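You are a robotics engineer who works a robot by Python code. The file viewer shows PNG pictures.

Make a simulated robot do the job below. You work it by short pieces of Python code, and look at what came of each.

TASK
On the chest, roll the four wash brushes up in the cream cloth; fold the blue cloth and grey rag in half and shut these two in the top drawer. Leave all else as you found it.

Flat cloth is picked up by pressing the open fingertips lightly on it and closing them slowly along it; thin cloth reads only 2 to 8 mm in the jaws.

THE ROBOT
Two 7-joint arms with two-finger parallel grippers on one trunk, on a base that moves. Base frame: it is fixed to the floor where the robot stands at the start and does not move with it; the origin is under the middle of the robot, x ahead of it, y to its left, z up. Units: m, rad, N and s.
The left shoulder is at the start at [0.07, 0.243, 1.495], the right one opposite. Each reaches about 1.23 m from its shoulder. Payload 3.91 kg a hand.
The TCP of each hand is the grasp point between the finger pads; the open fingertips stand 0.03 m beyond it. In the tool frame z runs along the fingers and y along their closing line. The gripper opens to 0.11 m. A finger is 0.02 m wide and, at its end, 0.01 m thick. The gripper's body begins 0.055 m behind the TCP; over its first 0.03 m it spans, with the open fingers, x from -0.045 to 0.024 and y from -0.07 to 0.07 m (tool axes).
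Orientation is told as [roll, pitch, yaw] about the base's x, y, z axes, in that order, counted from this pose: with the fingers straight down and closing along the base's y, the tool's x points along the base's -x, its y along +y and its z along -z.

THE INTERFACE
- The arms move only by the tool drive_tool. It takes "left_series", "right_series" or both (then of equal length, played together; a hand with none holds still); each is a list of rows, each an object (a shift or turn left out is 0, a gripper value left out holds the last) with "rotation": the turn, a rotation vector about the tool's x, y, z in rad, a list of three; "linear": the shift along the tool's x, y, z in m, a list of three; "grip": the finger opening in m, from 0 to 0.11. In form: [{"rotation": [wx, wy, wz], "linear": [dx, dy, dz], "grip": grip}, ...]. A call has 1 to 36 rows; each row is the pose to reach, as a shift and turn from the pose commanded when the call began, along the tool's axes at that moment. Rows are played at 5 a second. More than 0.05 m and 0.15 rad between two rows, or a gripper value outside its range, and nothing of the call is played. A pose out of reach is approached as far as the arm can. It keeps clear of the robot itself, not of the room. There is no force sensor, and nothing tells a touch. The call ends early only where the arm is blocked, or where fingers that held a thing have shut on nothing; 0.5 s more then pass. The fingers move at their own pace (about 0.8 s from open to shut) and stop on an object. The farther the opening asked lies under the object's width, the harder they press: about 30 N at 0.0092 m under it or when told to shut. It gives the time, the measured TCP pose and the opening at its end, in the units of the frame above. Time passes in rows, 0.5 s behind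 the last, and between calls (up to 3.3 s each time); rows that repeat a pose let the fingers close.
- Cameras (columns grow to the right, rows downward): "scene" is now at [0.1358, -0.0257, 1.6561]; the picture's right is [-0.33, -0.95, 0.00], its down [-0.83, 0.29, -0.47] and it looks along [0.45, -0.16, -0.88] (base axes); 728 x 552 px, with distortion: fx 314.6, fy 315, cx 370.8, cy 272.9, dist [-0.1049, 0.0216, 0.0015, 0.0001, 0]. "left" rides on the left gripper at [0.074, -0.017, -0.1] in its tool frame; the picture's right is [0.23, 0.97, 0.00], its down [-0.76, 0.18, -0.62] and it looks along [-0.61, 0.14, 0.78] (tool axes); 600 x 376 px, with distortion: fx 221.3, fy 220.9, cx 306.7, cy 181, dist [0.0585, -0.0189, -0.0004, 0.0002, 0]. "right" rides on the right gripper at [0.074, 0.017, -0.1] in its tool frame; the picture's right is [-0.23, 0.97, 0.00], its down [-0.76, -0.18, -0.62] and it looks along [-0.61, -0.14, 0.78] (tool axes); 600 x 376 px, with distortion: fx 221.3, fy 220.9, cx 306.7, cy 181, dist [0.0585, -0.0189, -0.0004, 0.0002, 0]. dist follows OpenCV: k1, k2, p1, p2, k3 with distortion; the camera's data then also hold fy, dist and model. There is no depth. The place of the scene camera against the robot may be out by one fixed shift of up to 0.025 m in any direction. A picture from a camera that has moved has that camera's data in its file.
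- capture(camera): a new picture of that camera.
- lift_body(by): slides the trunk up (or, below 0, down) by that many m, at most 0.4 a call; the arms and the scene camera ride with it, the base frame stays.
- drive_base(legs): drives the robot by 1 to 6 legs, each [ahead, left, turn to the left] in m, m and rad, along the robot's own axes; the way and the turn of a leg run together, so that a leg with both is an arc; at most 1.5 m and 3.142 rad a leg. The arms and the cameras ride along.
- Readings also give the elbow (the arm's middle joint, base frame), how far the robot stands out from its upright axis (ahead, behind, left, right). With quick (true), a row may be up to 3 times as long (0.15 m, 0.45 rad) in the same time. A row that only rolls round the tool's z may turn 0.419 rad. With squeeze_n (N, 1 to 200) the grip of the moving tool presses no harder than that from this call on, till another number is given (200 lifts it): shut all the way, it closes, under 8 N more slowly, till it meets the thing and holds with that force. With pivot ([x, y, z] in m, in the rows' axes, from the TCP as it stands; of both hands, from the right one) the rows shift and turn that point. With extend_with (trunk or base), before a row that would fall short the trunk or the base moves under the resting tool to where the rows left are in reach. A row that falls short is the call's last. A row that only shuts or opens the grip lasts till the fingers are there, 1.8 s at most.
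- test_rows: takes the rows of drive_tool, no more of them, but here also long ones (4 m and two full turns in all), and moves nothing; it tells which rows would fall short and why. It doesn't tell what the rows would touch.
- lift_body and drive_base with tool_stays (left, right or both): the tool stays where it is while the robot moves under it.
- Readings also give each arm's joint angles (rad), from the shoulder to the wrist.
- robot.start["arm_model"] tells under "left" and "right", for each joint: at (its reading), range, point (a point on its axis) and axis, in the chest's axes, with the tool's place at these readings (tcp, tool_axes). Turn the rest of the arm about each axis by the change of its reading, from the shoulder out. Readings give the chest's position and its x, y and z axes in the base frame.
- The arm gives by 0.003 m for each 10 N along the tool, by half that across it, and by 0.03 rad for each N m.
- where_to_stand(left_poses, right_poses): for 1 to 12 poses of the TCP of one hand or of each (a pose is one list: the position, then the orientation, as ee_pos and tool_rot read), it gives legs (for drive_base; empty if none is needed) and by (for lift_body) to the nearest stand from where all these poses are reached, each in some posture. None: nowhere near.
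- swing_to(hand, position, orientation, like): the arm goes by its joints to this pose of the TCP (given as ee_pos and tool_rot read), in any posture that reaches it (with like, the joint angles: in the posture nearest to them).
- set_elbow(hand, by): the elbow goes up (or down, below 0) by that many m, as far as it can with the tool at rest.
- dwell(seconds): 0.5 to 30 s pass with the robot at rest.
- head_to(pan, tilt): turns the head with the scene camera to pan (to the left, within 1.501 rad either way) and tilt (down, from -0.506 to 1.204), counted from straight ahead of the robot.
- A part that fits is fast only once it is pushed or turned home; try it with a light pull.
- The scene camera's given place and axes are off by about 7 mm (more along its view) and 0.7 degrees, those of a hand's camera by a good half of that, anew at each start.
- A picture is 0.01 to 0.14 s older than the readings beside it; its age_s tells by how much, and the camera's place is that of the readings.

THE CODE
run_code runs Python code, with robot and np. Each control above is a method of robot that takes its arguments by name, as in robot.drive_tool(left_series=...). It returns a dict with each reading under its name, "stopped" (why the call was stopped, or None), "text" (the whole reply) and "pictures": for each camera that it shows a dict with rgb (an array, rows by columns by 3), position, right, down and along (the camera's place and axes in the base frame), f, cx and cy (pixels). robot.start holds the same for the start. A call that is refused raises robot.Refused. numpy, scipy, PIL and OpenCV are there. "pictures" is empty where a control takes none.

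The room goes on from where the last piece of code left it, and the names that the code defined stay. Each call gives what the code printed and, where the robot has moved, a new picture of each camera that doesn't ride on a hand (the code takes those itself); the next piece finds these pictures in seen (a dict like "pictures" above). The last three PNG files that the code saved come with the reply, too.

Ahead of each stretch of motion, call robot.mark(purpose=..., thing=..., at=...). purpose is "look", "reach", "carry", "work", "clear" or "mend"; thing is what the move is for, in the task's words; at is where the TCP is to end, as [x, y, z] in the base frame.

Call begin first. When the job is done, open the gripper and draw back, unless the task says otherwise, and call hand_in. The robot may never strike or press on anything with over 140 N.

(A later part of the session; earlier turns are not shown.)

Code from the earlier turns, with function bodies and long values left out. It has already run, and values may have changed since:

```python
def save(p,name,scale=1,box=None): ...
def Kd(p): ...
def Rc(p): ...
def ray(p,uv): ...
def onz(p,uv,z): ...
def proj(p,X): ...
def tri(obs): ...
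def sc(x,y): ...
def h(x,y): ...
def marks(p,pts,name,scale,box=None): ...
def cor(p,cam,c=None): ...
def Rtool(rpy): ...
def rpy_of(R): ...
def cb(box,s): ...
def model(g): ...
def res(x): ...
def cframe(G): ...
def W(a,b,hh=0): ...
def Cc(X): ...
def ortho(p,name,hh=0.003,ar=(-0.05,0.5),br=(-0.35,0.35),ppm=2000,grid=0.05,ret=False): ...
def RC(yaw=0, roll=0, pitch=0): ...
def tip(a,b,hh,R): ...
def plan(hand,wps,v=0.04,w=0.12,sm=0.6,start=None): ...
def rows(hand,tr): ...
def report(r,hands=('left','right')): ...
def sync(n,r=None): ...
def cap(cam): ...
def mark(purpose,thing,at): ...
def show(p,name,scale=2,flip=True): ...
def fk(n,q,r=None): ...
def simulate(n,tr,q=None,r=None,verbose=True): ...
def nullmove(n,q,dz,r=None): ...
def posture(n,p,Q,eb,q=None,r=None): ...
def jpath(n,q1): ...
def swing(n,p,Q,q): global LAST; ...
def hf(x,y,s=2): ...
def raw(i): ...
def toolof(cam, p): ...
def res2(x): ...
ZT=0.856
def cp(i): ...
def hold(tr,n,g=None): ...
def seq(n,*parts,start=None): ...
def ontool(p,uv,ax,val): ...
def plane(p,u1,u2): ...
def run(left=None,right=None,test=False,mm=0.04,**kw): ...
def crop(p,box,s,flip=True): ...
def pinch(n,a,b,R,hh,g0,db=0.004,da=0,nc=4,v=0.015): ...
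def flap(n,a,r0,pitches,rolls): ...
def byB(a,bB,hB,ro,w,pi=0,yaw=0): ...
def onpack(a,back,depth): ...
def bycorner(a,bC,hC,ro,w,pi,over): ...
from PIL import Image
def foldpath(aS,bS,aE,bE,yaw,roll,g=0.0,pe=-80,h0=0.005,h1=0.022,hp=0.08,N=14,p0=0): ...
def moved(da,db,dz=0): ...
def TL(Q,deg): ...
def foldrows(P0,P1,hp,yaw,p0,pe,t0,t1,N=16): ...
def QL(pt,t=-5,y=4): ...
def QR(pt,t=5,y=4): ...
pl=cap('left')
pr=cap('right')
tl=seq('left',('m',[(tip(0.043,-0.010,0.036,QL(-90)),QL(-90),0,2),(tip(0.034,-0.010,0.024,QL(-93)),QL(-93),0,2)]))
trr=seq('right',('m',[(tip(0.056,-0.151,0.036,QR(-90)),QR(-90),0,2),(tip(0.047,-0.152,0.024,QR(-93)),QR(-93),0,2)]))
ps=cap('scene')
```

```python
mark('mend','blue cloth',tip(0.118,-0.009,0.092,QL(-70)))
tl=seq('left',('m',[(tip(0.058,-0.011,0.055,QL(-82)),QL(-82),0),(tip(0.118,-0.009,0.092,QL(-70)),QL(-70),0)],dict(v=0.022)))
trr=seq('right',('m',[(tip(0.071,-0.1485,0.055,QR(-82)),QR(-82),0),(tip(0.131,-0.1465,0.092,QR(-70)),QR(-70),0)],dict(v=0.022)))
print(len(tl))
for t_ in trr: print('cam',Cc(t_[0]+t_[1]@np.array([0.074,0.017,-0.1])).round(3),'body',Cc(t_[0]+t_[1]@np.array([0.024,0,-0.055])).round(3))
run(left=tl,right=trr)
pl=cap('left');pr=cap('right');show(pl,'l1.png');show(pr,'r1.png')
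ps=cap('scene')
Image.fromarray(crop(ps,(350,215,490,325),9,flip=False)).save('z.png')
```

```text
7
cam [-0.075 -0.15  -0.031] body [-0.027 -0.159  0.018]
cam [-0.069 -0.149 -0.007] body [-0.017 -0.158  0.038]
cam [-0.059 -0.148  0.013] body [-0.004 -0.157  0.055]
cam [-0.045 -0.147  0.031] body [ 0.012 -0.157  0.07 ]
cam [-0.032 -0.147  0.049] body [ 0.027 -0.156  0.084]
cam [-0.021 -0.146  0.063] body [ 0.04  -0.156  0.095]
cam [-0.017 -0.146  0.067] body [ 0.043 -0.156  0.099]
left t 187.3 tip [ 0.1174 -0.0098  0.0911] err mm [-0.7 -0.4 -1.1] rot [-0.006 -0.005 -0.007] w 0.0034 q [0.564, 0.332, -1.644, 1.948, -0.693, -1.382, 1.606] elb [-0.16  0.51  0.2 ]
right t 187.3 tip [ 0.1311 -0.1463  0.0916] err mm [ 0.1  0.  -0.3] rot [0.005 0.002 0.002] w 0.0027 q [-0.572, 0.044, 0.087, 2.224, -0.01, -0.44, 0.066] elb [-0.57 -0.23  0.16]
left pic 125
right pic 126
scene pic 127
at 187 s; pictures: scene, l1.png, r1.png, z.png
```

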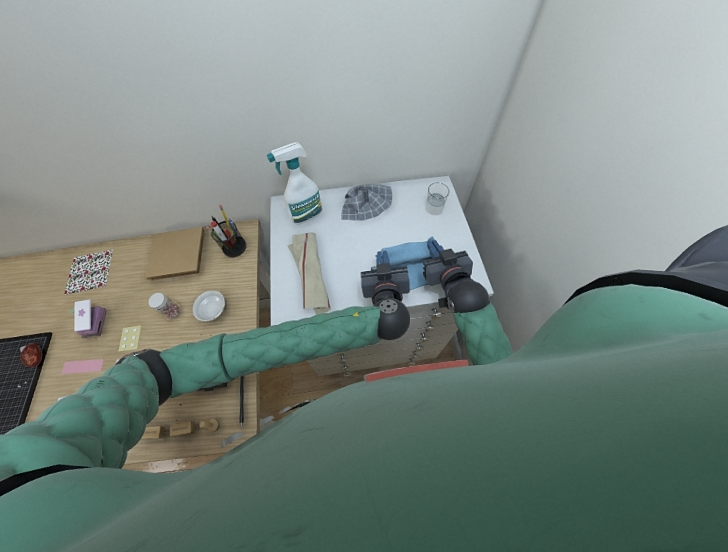

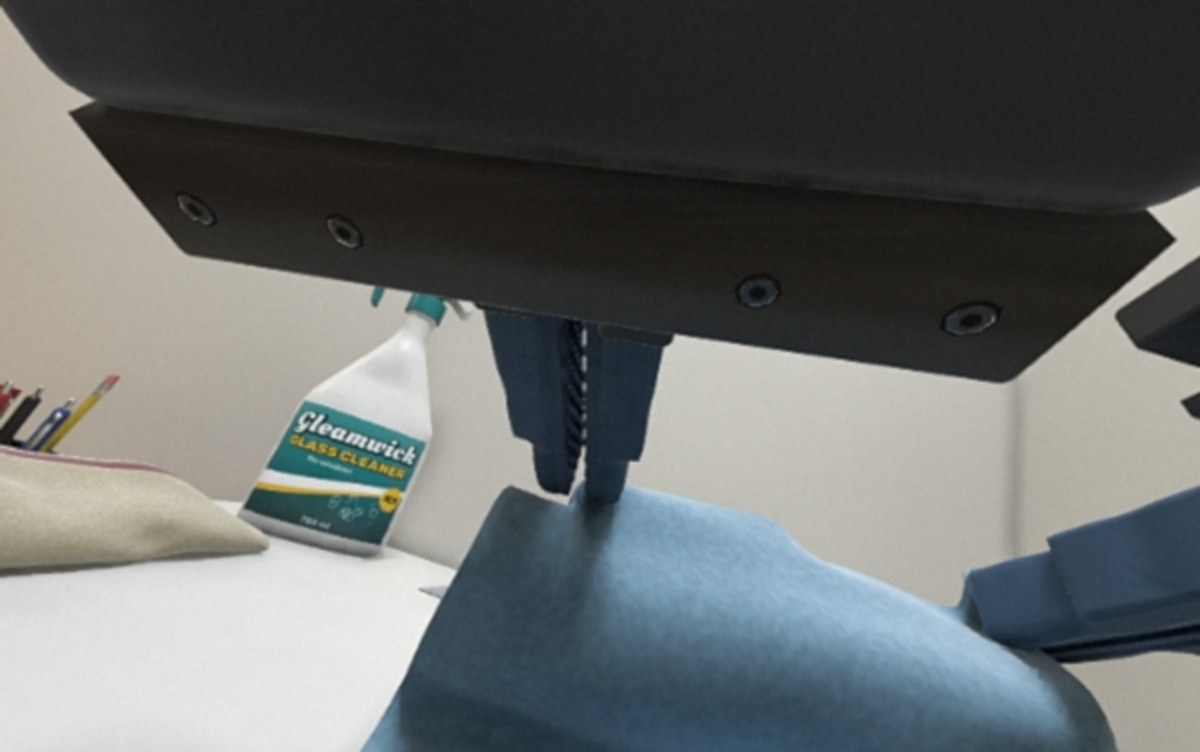

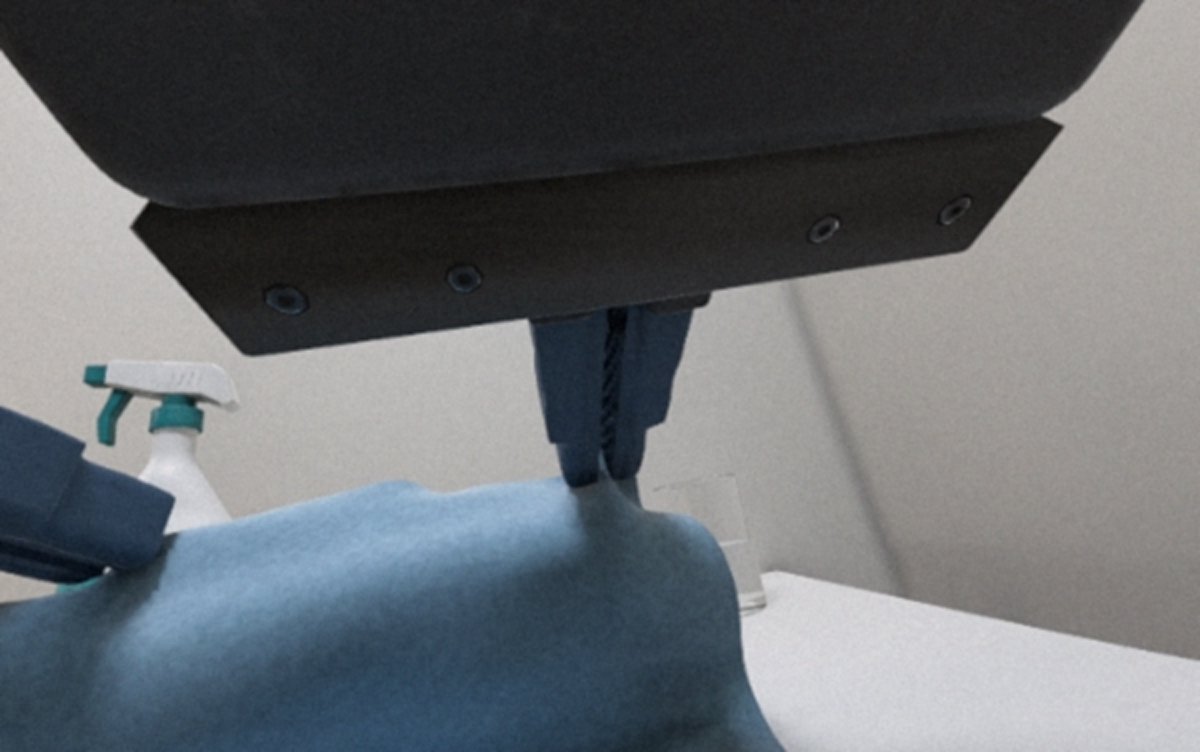

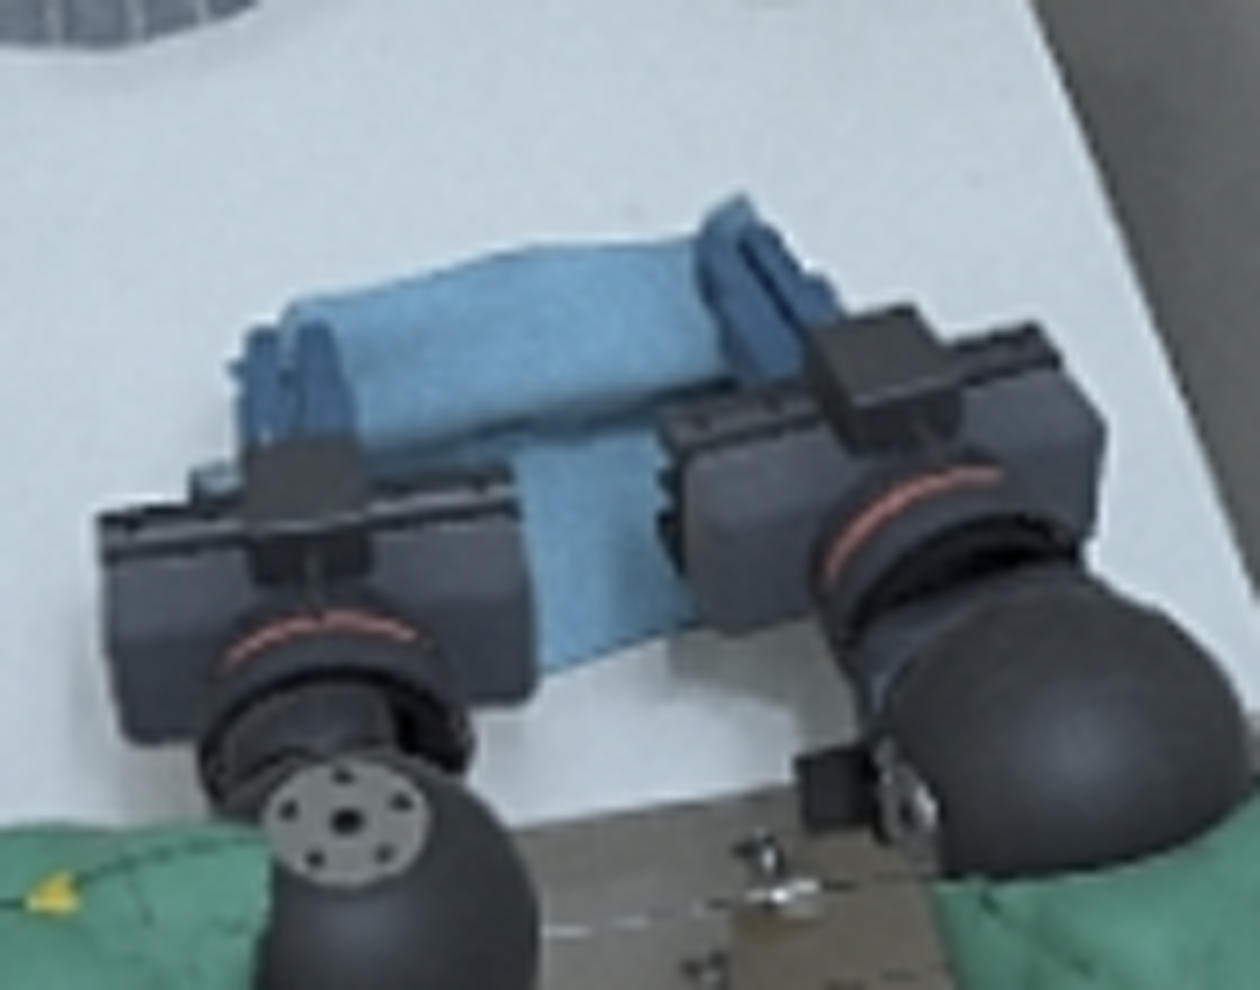

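```python
print(Cc(onz(ps,(350+600/9,215+655/9),ZT+0.005)).round(3),Cc(onz(ps,(350+560/9,215+430/9),ZT+0.01)).round(3))
mark('work','blue cloth',tip(0.060,-0.012,0.027,QL(-84)))
tl=seq('left',('m',[(tip(0.088,-0.0105,0.062,QL(-75)),QL(-75),0),(tip(0.060,-0.012,0.028,QL(-85)),QL(-85),0)],dict(v=0.016)))
trr=seq('right',('m',[(tip(0.102,-0.148,0.062,QR(-75)),QR(-75),0),(tip(0.074,-0.150,0.028,QR(-85)),QR(-85),0)],dict(v=0.016)))
print(len(tl))
for t_ in trr: print('cam',Cc(t_[0]+t_[1]@np.array([0.074,0.017,-0.1])).round(3),'body',Cc(t_[0]+t_[1]@np.array([0.024,0,-0.055])).round(3))
run(left=tl,right=trr)
ps=cap('scene')
Image.fromarray(crop(ps,(350,230,490,340),9,flip=False)).save('z.png')
ortho(ps,'o1.png',hh=0.01,ar=(-0.02,0.2),br=(-0.22,0.06),ppm=4000,grid=0.02)
```

```text
[ 0.044 -0.099  0.005] [ 0.122 -0.103  0.01 ]
7
cam [-0.027 -0.147  0.052] body [ 0.033 -0.156  0.086]
cam [-0.036 -0.147  0.037] body [ 0.023 -0.157  0.072]
cam [-0.044 -0.148  0.021] body [ 0.013 -0.157  0.059]
cam [-0.051 -0.148  0.003] body [ 0.004 -0.158  0.043]
cam [-0.057 -0.149 -0.016] body [-0.004 -0.158  0.028]
cam [-0.062 -0.149 -0.03 ] body [-0.01  -0.159  0.016]
cam [-0.063 -0.15  -0.035] body [-0.012 -0.159  0.012]
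left t 189.4 tip [ 0.0596 -0.0125  0.0279] err mm [-0.4 -0.2 -0. ] rot [-0.003  0.002 -0.005] w 0.0034 q [0.48, 0.316, -1.772, 1.782, -1.103, -1.415, 1.82] elb [-0.2   0.49  0.17]
right t 189.4 tip [ 0.0736 -0.149   0.0279] err mm [-0.2  0.9 -0.1] rot [ 0.003 -0.001  0.004] w 0.0027 q [-0.67, -0.024, 0.099, 2.026, -0.059, 0.124, 0.04] elb [-0.63 -0.21  0.19]
scene pic 128
at 189 s; pictures: scene, z.png, o1.png
```

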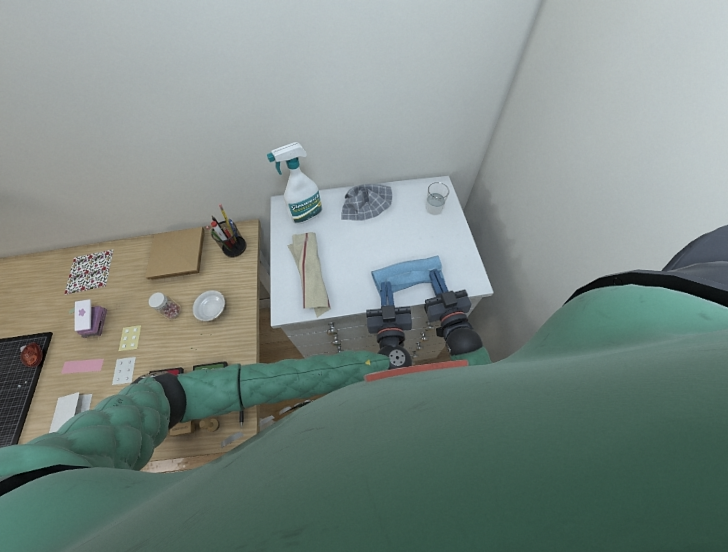

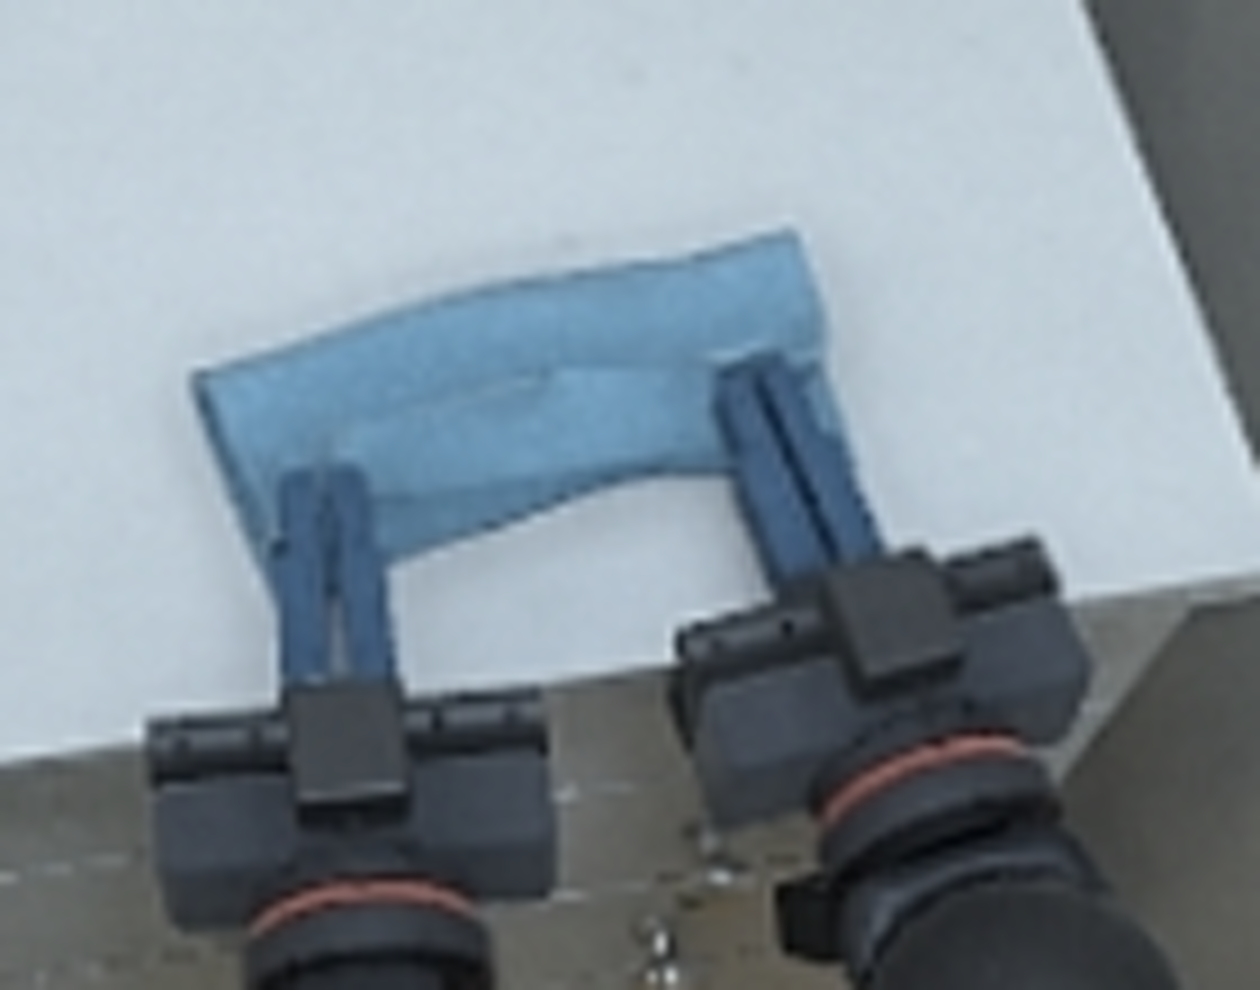

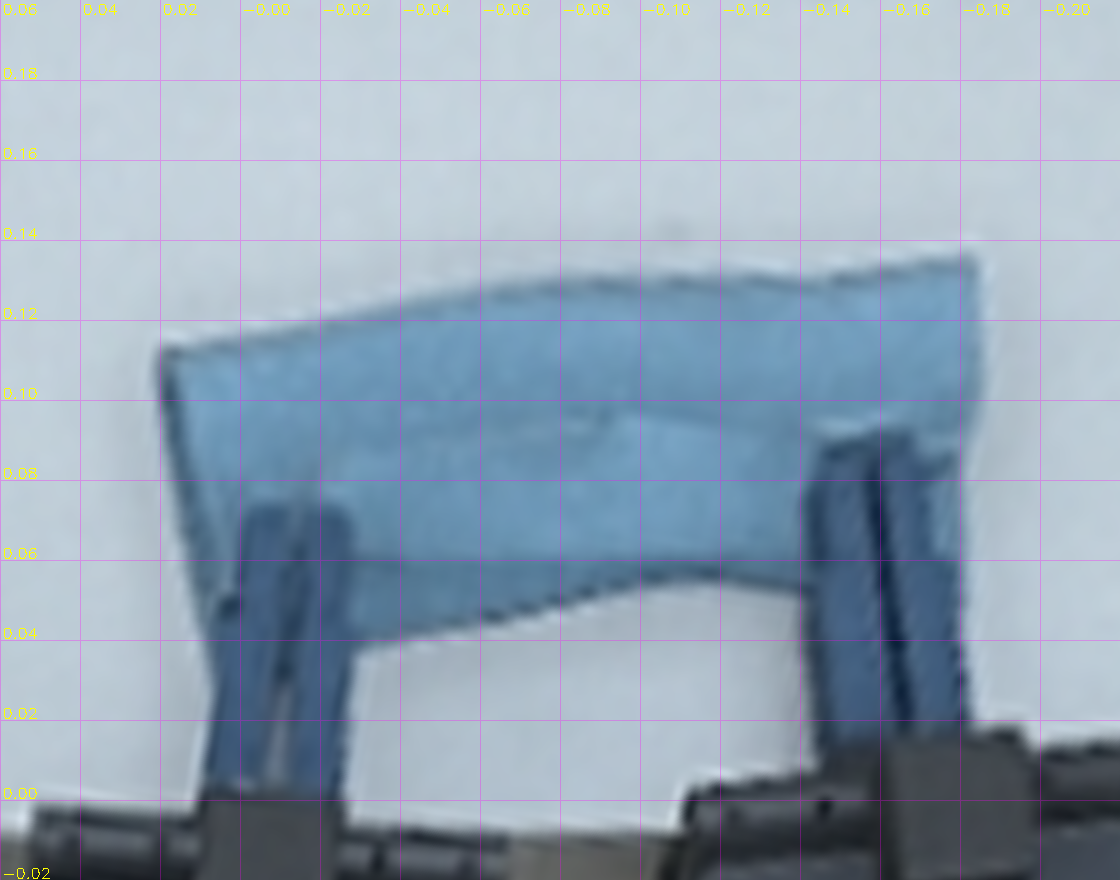

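```python
mark('mend','blue cloth',tip(0.168,-0.007,0.06,QL(-62)))
tl=seq('left',('m',[(tip(0.085,-0.011,0.062,QL(-76)),QL(-76),0),(tip(0.130,-0.009,0.092,QL(-70)),QL(-70),0),(tip(0.170,-0.007,0.062,QL(-60)),QL(-60),0)],dict(v=0.022)))
trr=seq('right',('m',[(tip(0.099,-0.148,0.062,QR(-76)),QR(-76),0),(tip(0.144,-0.146,0.092,QR(-70)),QR(-70),0),(tip(0.184,-0.144,0.062,QR(-60)),QR(-60),0)],dict(v=0.022)))
print(len(tl))
for t_ in trr: print('cam',Cc(t_[0]+t_[1]@np.array([0.074,0.017,-0.1])).round(3),'body',Cc(t_[0]+t_[1]@np.array([0.024,0,-0.055])).round(3))
run(left=tl,right=trr)
pl=cap('left');pr=cap('right');show(pl,'l1.png');show(pr,'r1.png')
ps=cap('scene')
Image.fromarray(crop(ps,(350,205,490,315),9,flip=False)).save('z.png')
```

```text
8
cam [-0.055 -0.149 -0.008] body [-0.001 -0.158  0.035]
cam [-0.046 -0.148  0.016] body [ 0.011 -0.157  0.055]
cam [-0.032 -0.147  0.037] body [ 0.026 -0.156  0.073]
cam [-0.016 -0.146  0.054] body [ 0.044 -0.156  0.087]
cam [-0.    -0.145  0.064] body [ 0.061 -0.155  0.094]
cam [ 0.016 -0.144  0.065] body [ 0.08  -0.154  0.091]
cam [ 0.029 -0.144  0.064] body [ 0.094 -0.153  0.086]
cam [ 0.033 -0.144  0.063] body [ 0.099 -0.153  0.084]
left t 191.4 tip [ 0.1692 -0.0082  0.0618] err mm [-1.  -0.9 -0.4] rot [-0.005 -0.004 -0.004] w 0.0034 q [0.602, 0.311, -1.571, 1.874, -0.443, -1.312, 1.553] elb [-0.14  0.5   0.2 ]
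right t 191.4 tip [ 0.1839 -0.1439  0.0622] err mm [-0.2  0.1  0.1] rot [ 0.001 -0.003 -0.002] w 0.0027 q [-0.435, 0.079, 0.077, 2.157, 0.023, -0.679, 0.075] elb [-0.5  -0.24  0.13]
left pic 129
right pic 130
scene pic 131
at 191 s; pictures: scene, l1.png, r1.png, z.png
```

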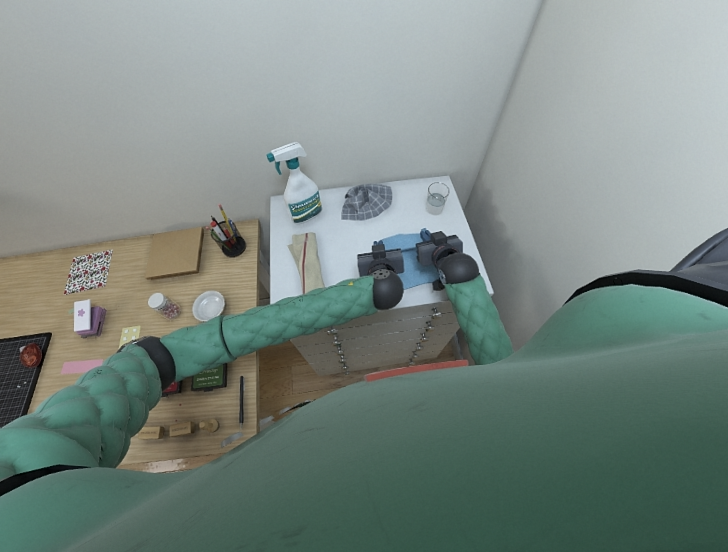

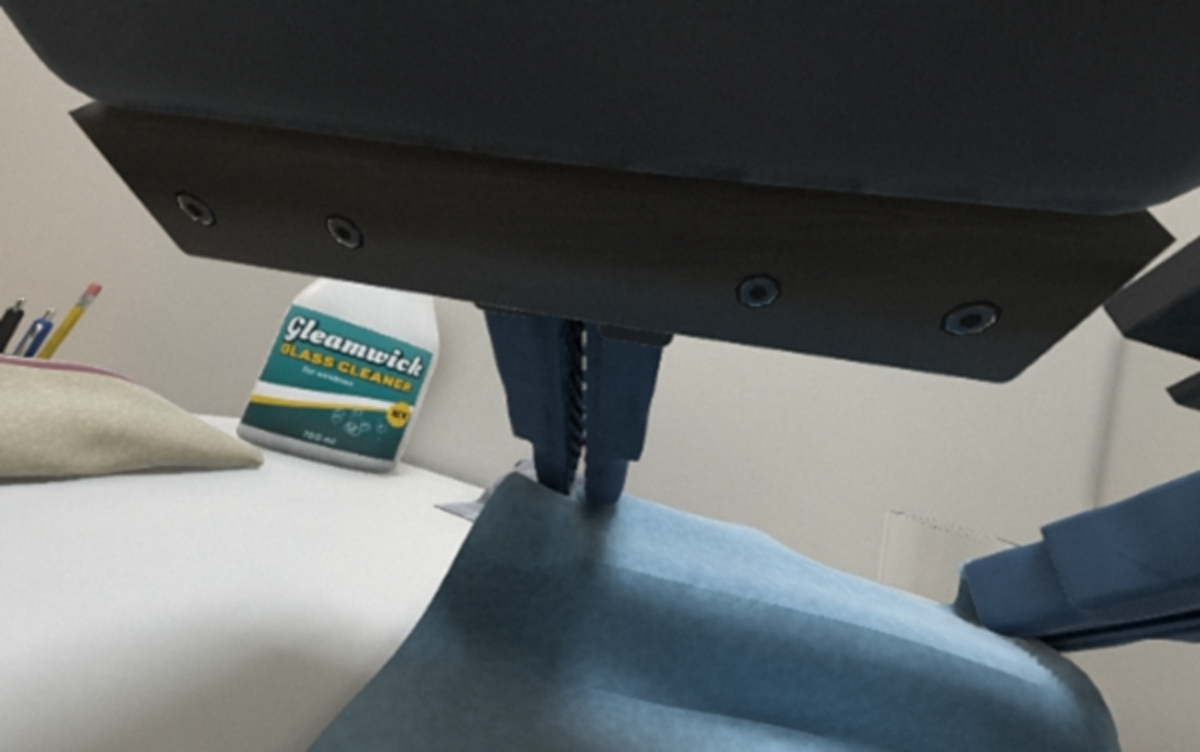

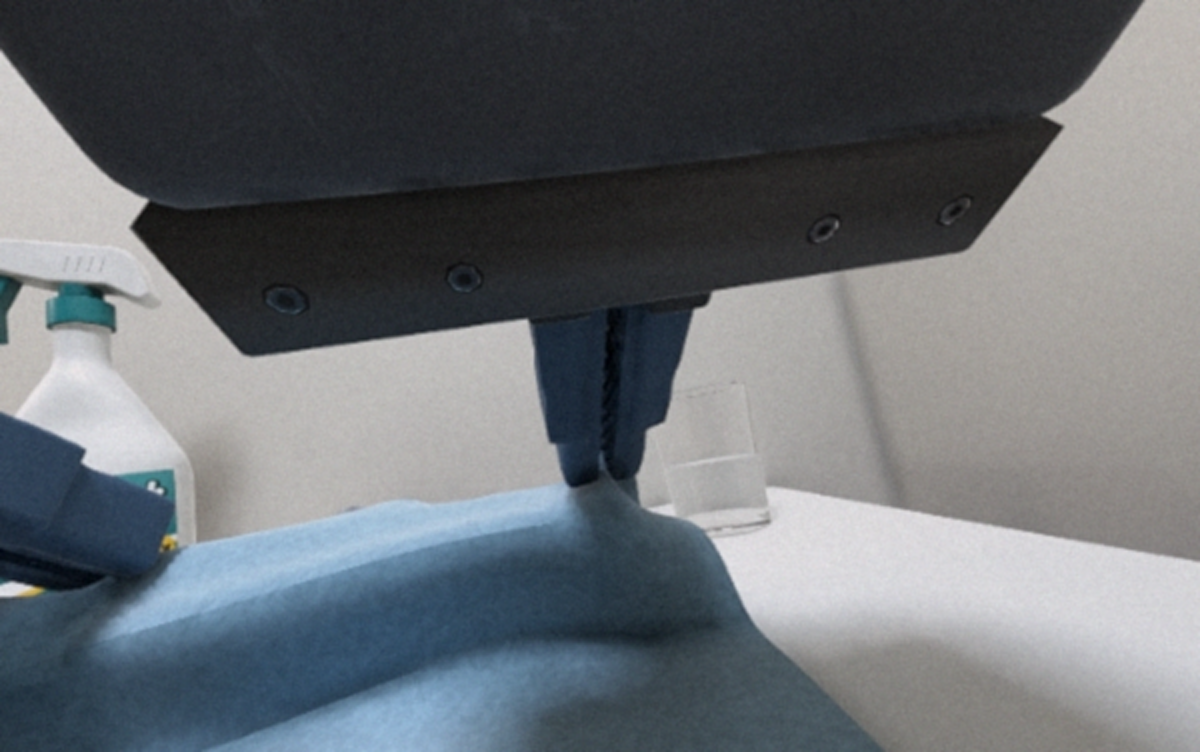

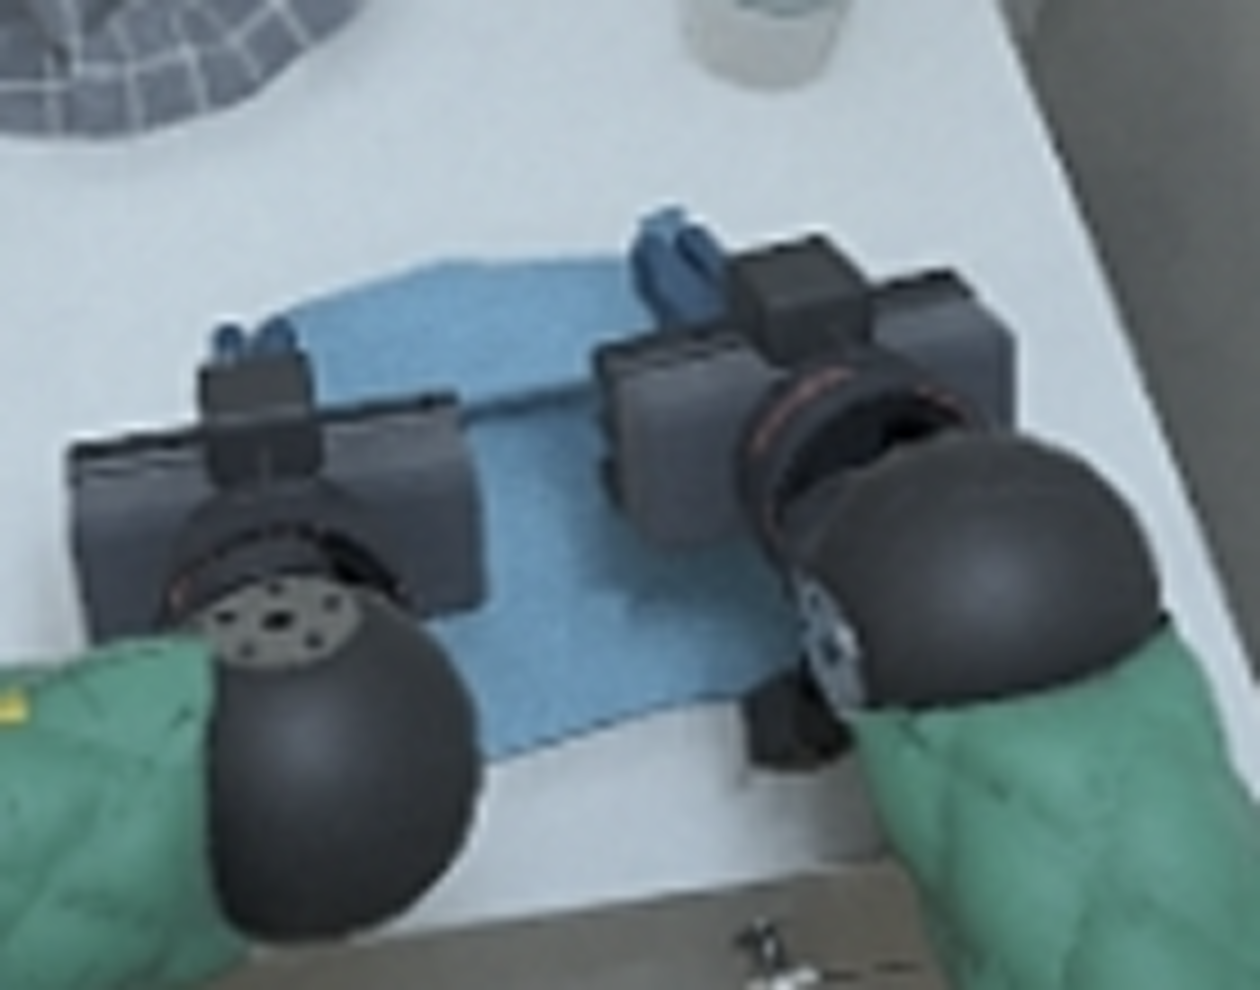

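```python
def curve(p1,c1,p2,c2):
    c2=np.array(c2,float);t=np.linspace(0,len(c2)-1,120);pts=np.stack([np.interp(t,range(len(c2)),c2[:,k]) for k in(0,1)],1)
    for uv in c1:
        best=min(((np.abs(np.array(e)).sum(),X,q) for q in pts for X,e in[tri([(p1,hf(*uv)),(p2,hf(*q))])]),key=lambda z:z[0])
        print(uv,best[2].round(),Cc(best[1]).round(3),round(best[0],1))
X,e=tri([(pl,hf(750,527)),(pr,hf(412,500))]);print('kink',Cc(X).round(3),e)
ortho(ps,'o1.png',hh=0.006,ar=(-0.02,0.26),br=(-0.22,0.06),ppm=3500,grid=0.02)
for hh in(0.006,0.012,0.02):
    print(hh,[Cc(onz(pr,hf(*uv),ZT+hh)).round(3) for uv in[(250,738),(450,655),(560,637),(720,625)]],[Cc(onz(pl,hf(*uv),ZT+hh)).round(3) for uv in[(590,688),(870,745)]])
print('base scene',Cc(onz(ps,(350+530/9,205+412/9),ZT+0.01)).round(3))
for uv in[(752,623),(800,670),(885,750)]:print('R edge',Cc(onz(pr,hf(*uv),ZT+0.006)).round(3))
for uv in[(425,612),(385,665),(308,750)]:print('L edge',Cc(onz(pl,hf(*uv),ZT+0.006)).round(3))
```

```text
kink [ 0.209 -0.073  0.058] [array([ 0.2, -0.7]), array([0.1, 0.8])]
0.006 [array([ 0.17 , -0.039,  0.006]), array([ 0.197, -0.084,  0.006]), array([ 0.194, -0.121,  0.006]), array([ 0.18 , -0.171,  0.006])] [array([ 0.166, -0.028,  0.006]), array([ 0.2  , -0.121,  0.006])]
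0.012 [array([ 0.156, -0.049,  0.012]), array([ 0.181, -0.089,  0.012]), array([ 0.177, -0.123,  0.012]), array([ 0.165, -0.168,  0.012])] [array([ 0.153, -0.027,  0.012]), array([ 0.183, -0.111,  0.012])]
0.02 [array([ 0.138, -0.063,  0.02 ]), array([ 0.159, -0.097,  0.02 ]), array([ 0.156, -0.126,  0.02 ]), array([ 0.145, -0.164,  0.02 ])] [array([ 0.135, -0.026,  0.02 ]), array([ 0.161, -0.097,  0.02 ])]
base scene [ 0.164 -0.102  0.01 ]
R edge [ 0.177 -0.18   0.006]
R edge [ 0.149 -0.18   0.006]
R edge [ 0.121 -0.181  0.006]
L edge [0.173 0.025 0.006]
L edge [0.142 0.021 0.006]
L edge [0.112 0.019 0.006]
at 191 s; pictures: o1.png
```

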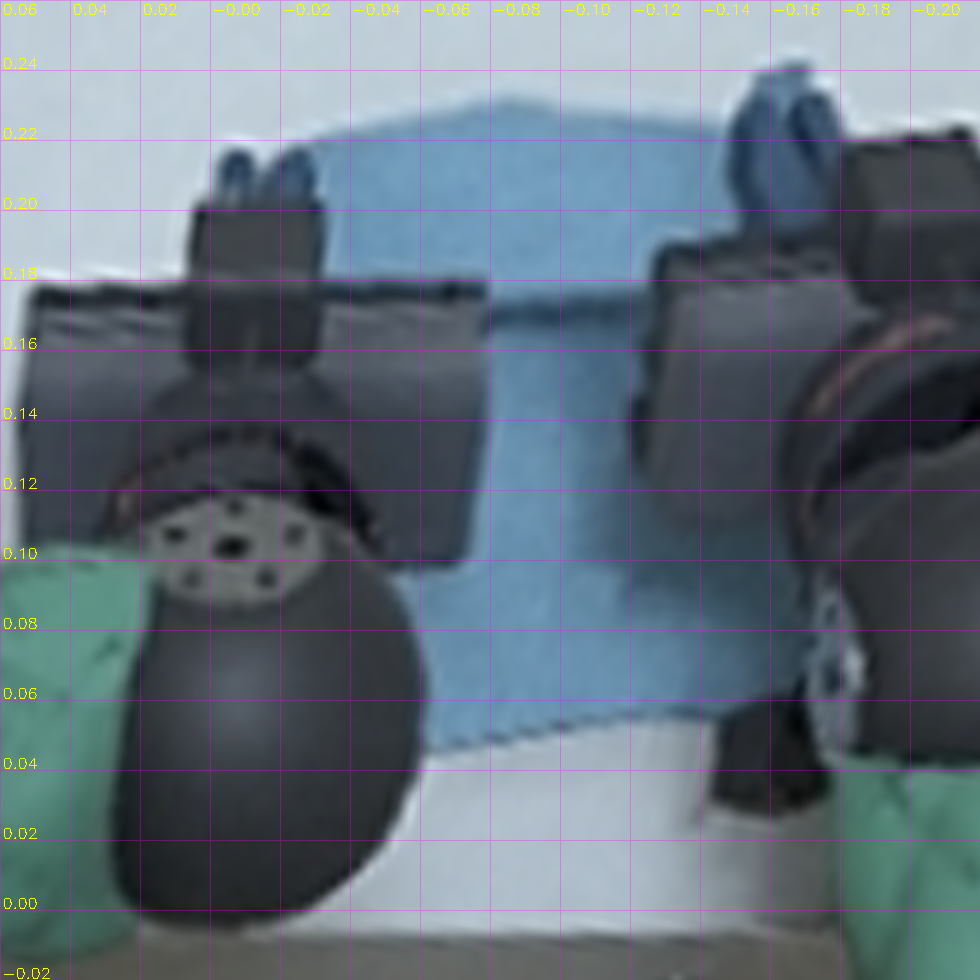

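```python
mark('work','blue cloth',tip(0.064,-0.012,0.03,QL(-85)))
tl=seq('left',('m',[(tip(0.136,-0.008,0.071,QL(-70)),QL(-70),0),(tip(0.098,-0.010,0.058,QL(-79)),QL(-79),0),(tip(0.072,-0.011,0.040,QL(-86)),QL(-86),0)],dict(v=0.016)))
trr=seq('right',('m',[(tip(0.150,-0.146,0.071,QR(-70)),QR(-70),0),(tip(0.112,-0.148,0.058,QR(-79)),QR(-79),0),(tip(0.086,-0.149,0.040,QR(-86)),QR(-86),0)],dict(v=0.016)))
print(len(tl))
for t_ in trr: print('cam',Cc(t_[0]+t_[1]@np.array([0.074,0.017,-0.1])).round(3),'body',Cc(t_[0]+t_[1]@np.array([0.024,0,-0.055])).round(3))
run(left=tl,right=trr)
ps=cap('scene')
Image.fromarray(crop(ps,(350,220,490,330),9,flip=False)).save('z.png')
ortho(ps,'o1.png',hh=0.01,ar=(-0.02,0.2),br=(-0.22,0.06),ppm=4000,grid=0.02)
```

```text
9
cam [ 0.02  -0.144  0.056] body [ 0.084 -0.154  0.082]
cam [ 0.008 -0.145  0.049] body [ 0.07  -0.155  0.079]
cam [-0.003 -0.146  0.04 ] body [ 0.057 -0.155  0.074]
cam [-0.014 -0.147  0.029] body [ 0.044 -0.156  0.065]
cam [-0.025 -0.147  0.017] body [ 0.032 -0.157  0.056]
cam [-0.034 -0.148  0.004] body [ 0.02  -0.157  0.046]
cam [-0.042 -0.148 -0.01 ] body [ 0.01  -0.158  0.035]
cam [-0.048 -0.148 -0.021] body [ 0.002 -0.158  0.025]
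cam [-0.05  -0.149 -0.025] body [-0.    -0.158  0.023]
left t 193.6 tip [ 0.0714 -0.0115  0.0393] err mm [-0.6 -0.  -0.8] rot [-0.005 -0.003 -0.01 ] w 0.0034 q [0.49, 0.319, -1.758, 1.787, -1.114, -1.401, 1.815] elb [-0.2   0.49  0.17]
right t 193.6 tip [ 0.0866 -0.1481  0.0401] err mm [0.8 0.6 0.1] rot [0.002 0.002 0.004] w 0.0027 q [-0.653, -0.021, 0.099, 2.037, -0.061, 0.11, 0.044] elb [-0.62 -0.21  0.19]
scene pic 132
at 194 s; pictures: scene, z.png, o1.png
```

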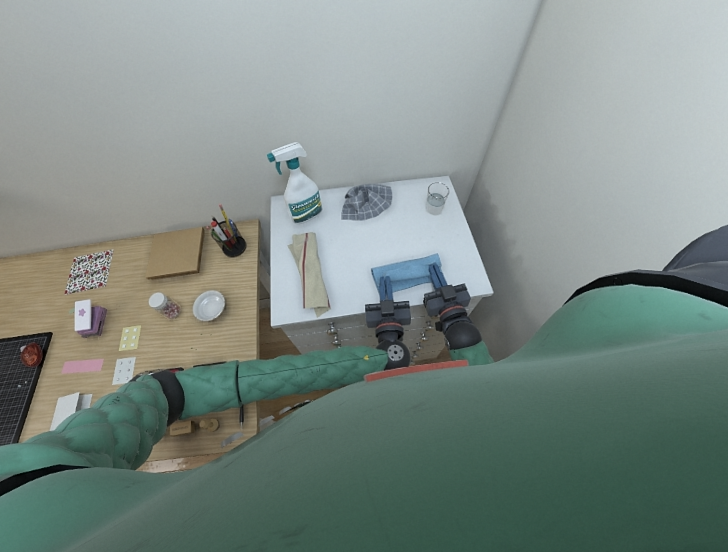

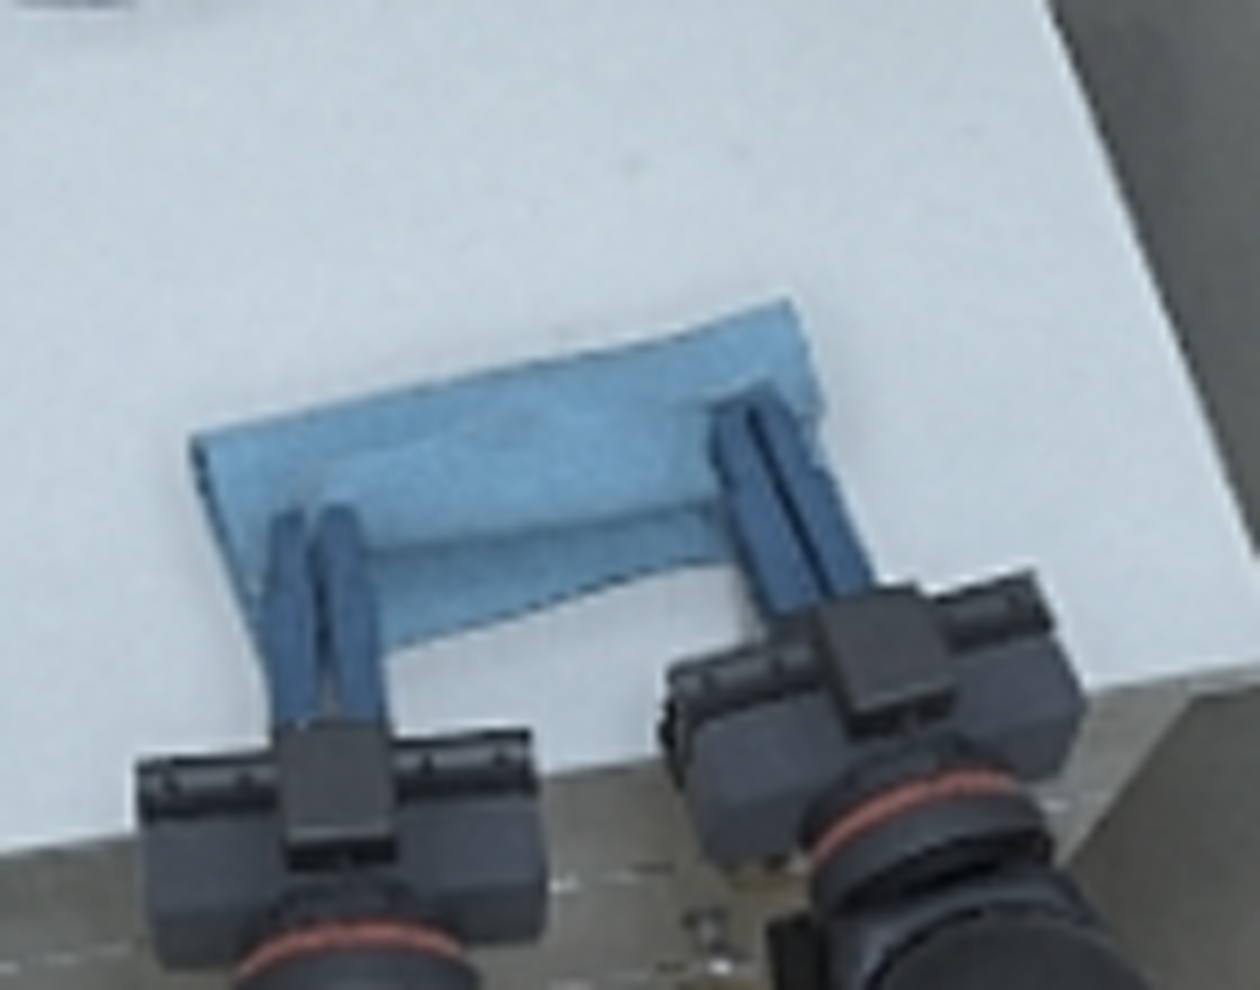

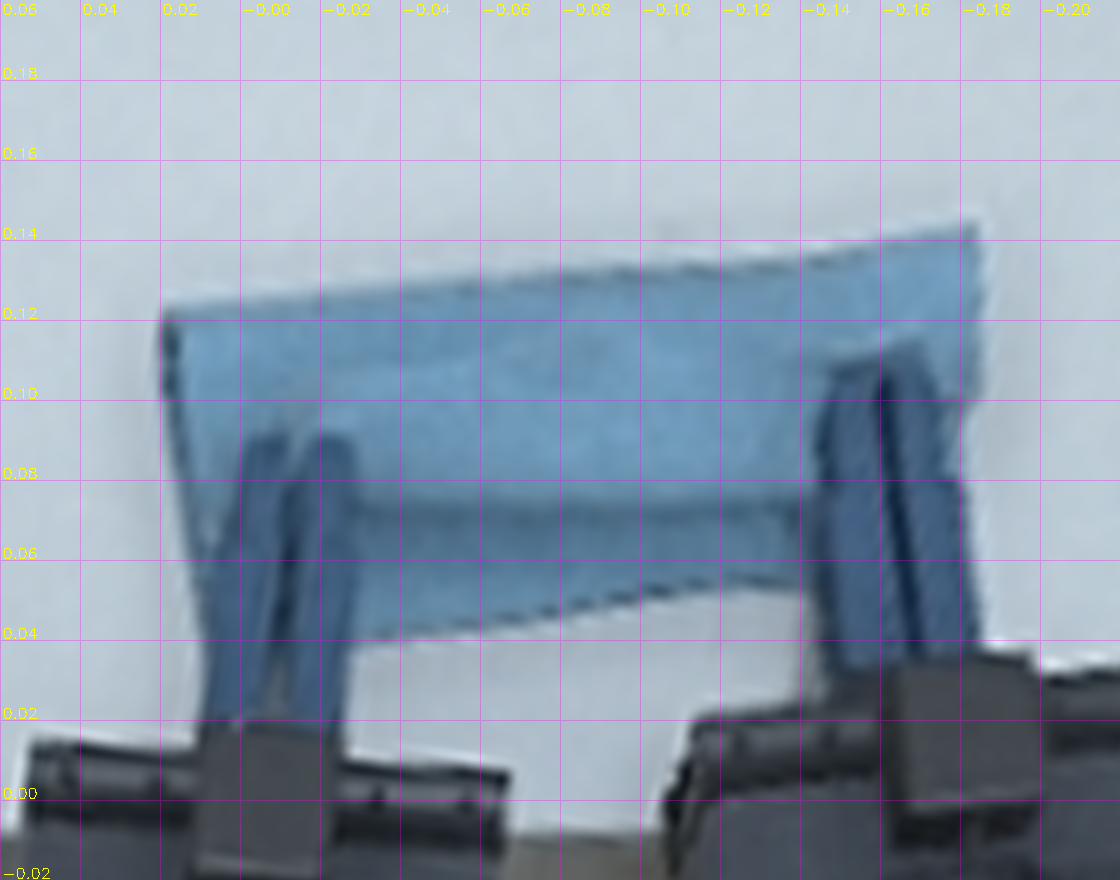

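```python
tl=seq('left',('m',[(tip(0.054,-0.0105,0.026,QL(-91)),QL(-91),0,3)]))
trr=seq('right',('m',[(tip(0.064,-0.1505,0.026,QR(-91)),QR(-91),0,3)]))
run(left=tl,right=trr)
ps=cap('scene')
Image.fromarray(crop(ps,(350,220,490,330),9,flip=False)).save('z.png')
mark('clear','blue cloth',tip(0.02,-0.005,0.035,QL(-85)))
tl=seq('left',('m',[(tip(0.052,-0.0105,0.025,QL(-91)),QL(-91),0.02,1),(tip(0.049,-0.0105,0.025,QL(-91)),QL(-91),0.024,2),(tip(0.02,-0.008,0.032,QL(-86)),QL(-86),0.024,2)],dict(sm=0.3)))
trr=seq('right',('m',[(tip(0.062,-0.1505,0.025,QR(-91)),QR(-91),0.02,1),(tip(0.059,-0.1505,0.025,QR(-91)),QR(-91),0.024,2),(tip(0.03,-0.153,0.032,QR(-86)),QR(-86),0.024,2)],dict(sm=0.3)))
run(left=tl,right=trr)
ps=cap('scene')
Image.fromarray(crop(ps,(350,220,490,330),9,flip=False)).save('z2.png')
ortho(ps,'o1.png',hh=0.01,ar=(-0.02,0.2),br=(-0.22,0.06),ppm=4000,grid=0.02)
```

```text
left t 194.8 tip [ 0.0541 -0.0115  0.0266] err mm [-0.  -0.7  0.4] rot [-0.002 -0.008 -0.009] w 0.0036 q [0.466, 0.309, -1.787, 1.73, -1.236, -1.433, 1.871] elb [-0.21  0.49  0.17]
right t 194.8 tip [ 0.0641 -0.1493  0.027 ] err mm [0.4 1.1 0.9] rot [ 0.006 -0.004  0.002] w 0.0027 q [-0.672, -0.042, 0.108, 1.974, -0.066, 0.286, 0.031] elb [-0.63 -0.2   0.19]
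scene pic 133
left t 196.5 tip [ 0.02   -0.0071  0.0313] err mm [ 0.1  0.8 -0.6] rot [0.001 0.002 0.001] w 0.0241 q [0.435, 0.337, -1.787, 1.819, -1.168, -1.45, 1.803] elb [-0.23  0.5   0.16]
right t 196.5 tip [ 0.0309 -0.1534  0.0317] err mm [ 0.9 -0.5 -0.2] rot [ 0.001  0.005 -0.002] w 0.0238 q [-0.749, -0.044, 0.103, 2.053, -0.063, 0.19, 0.037] elb [-0.66 -0.2   0.22]
scene pic 134
at 197 s; pictures: scene, z.png, z2.png, o1.png
```

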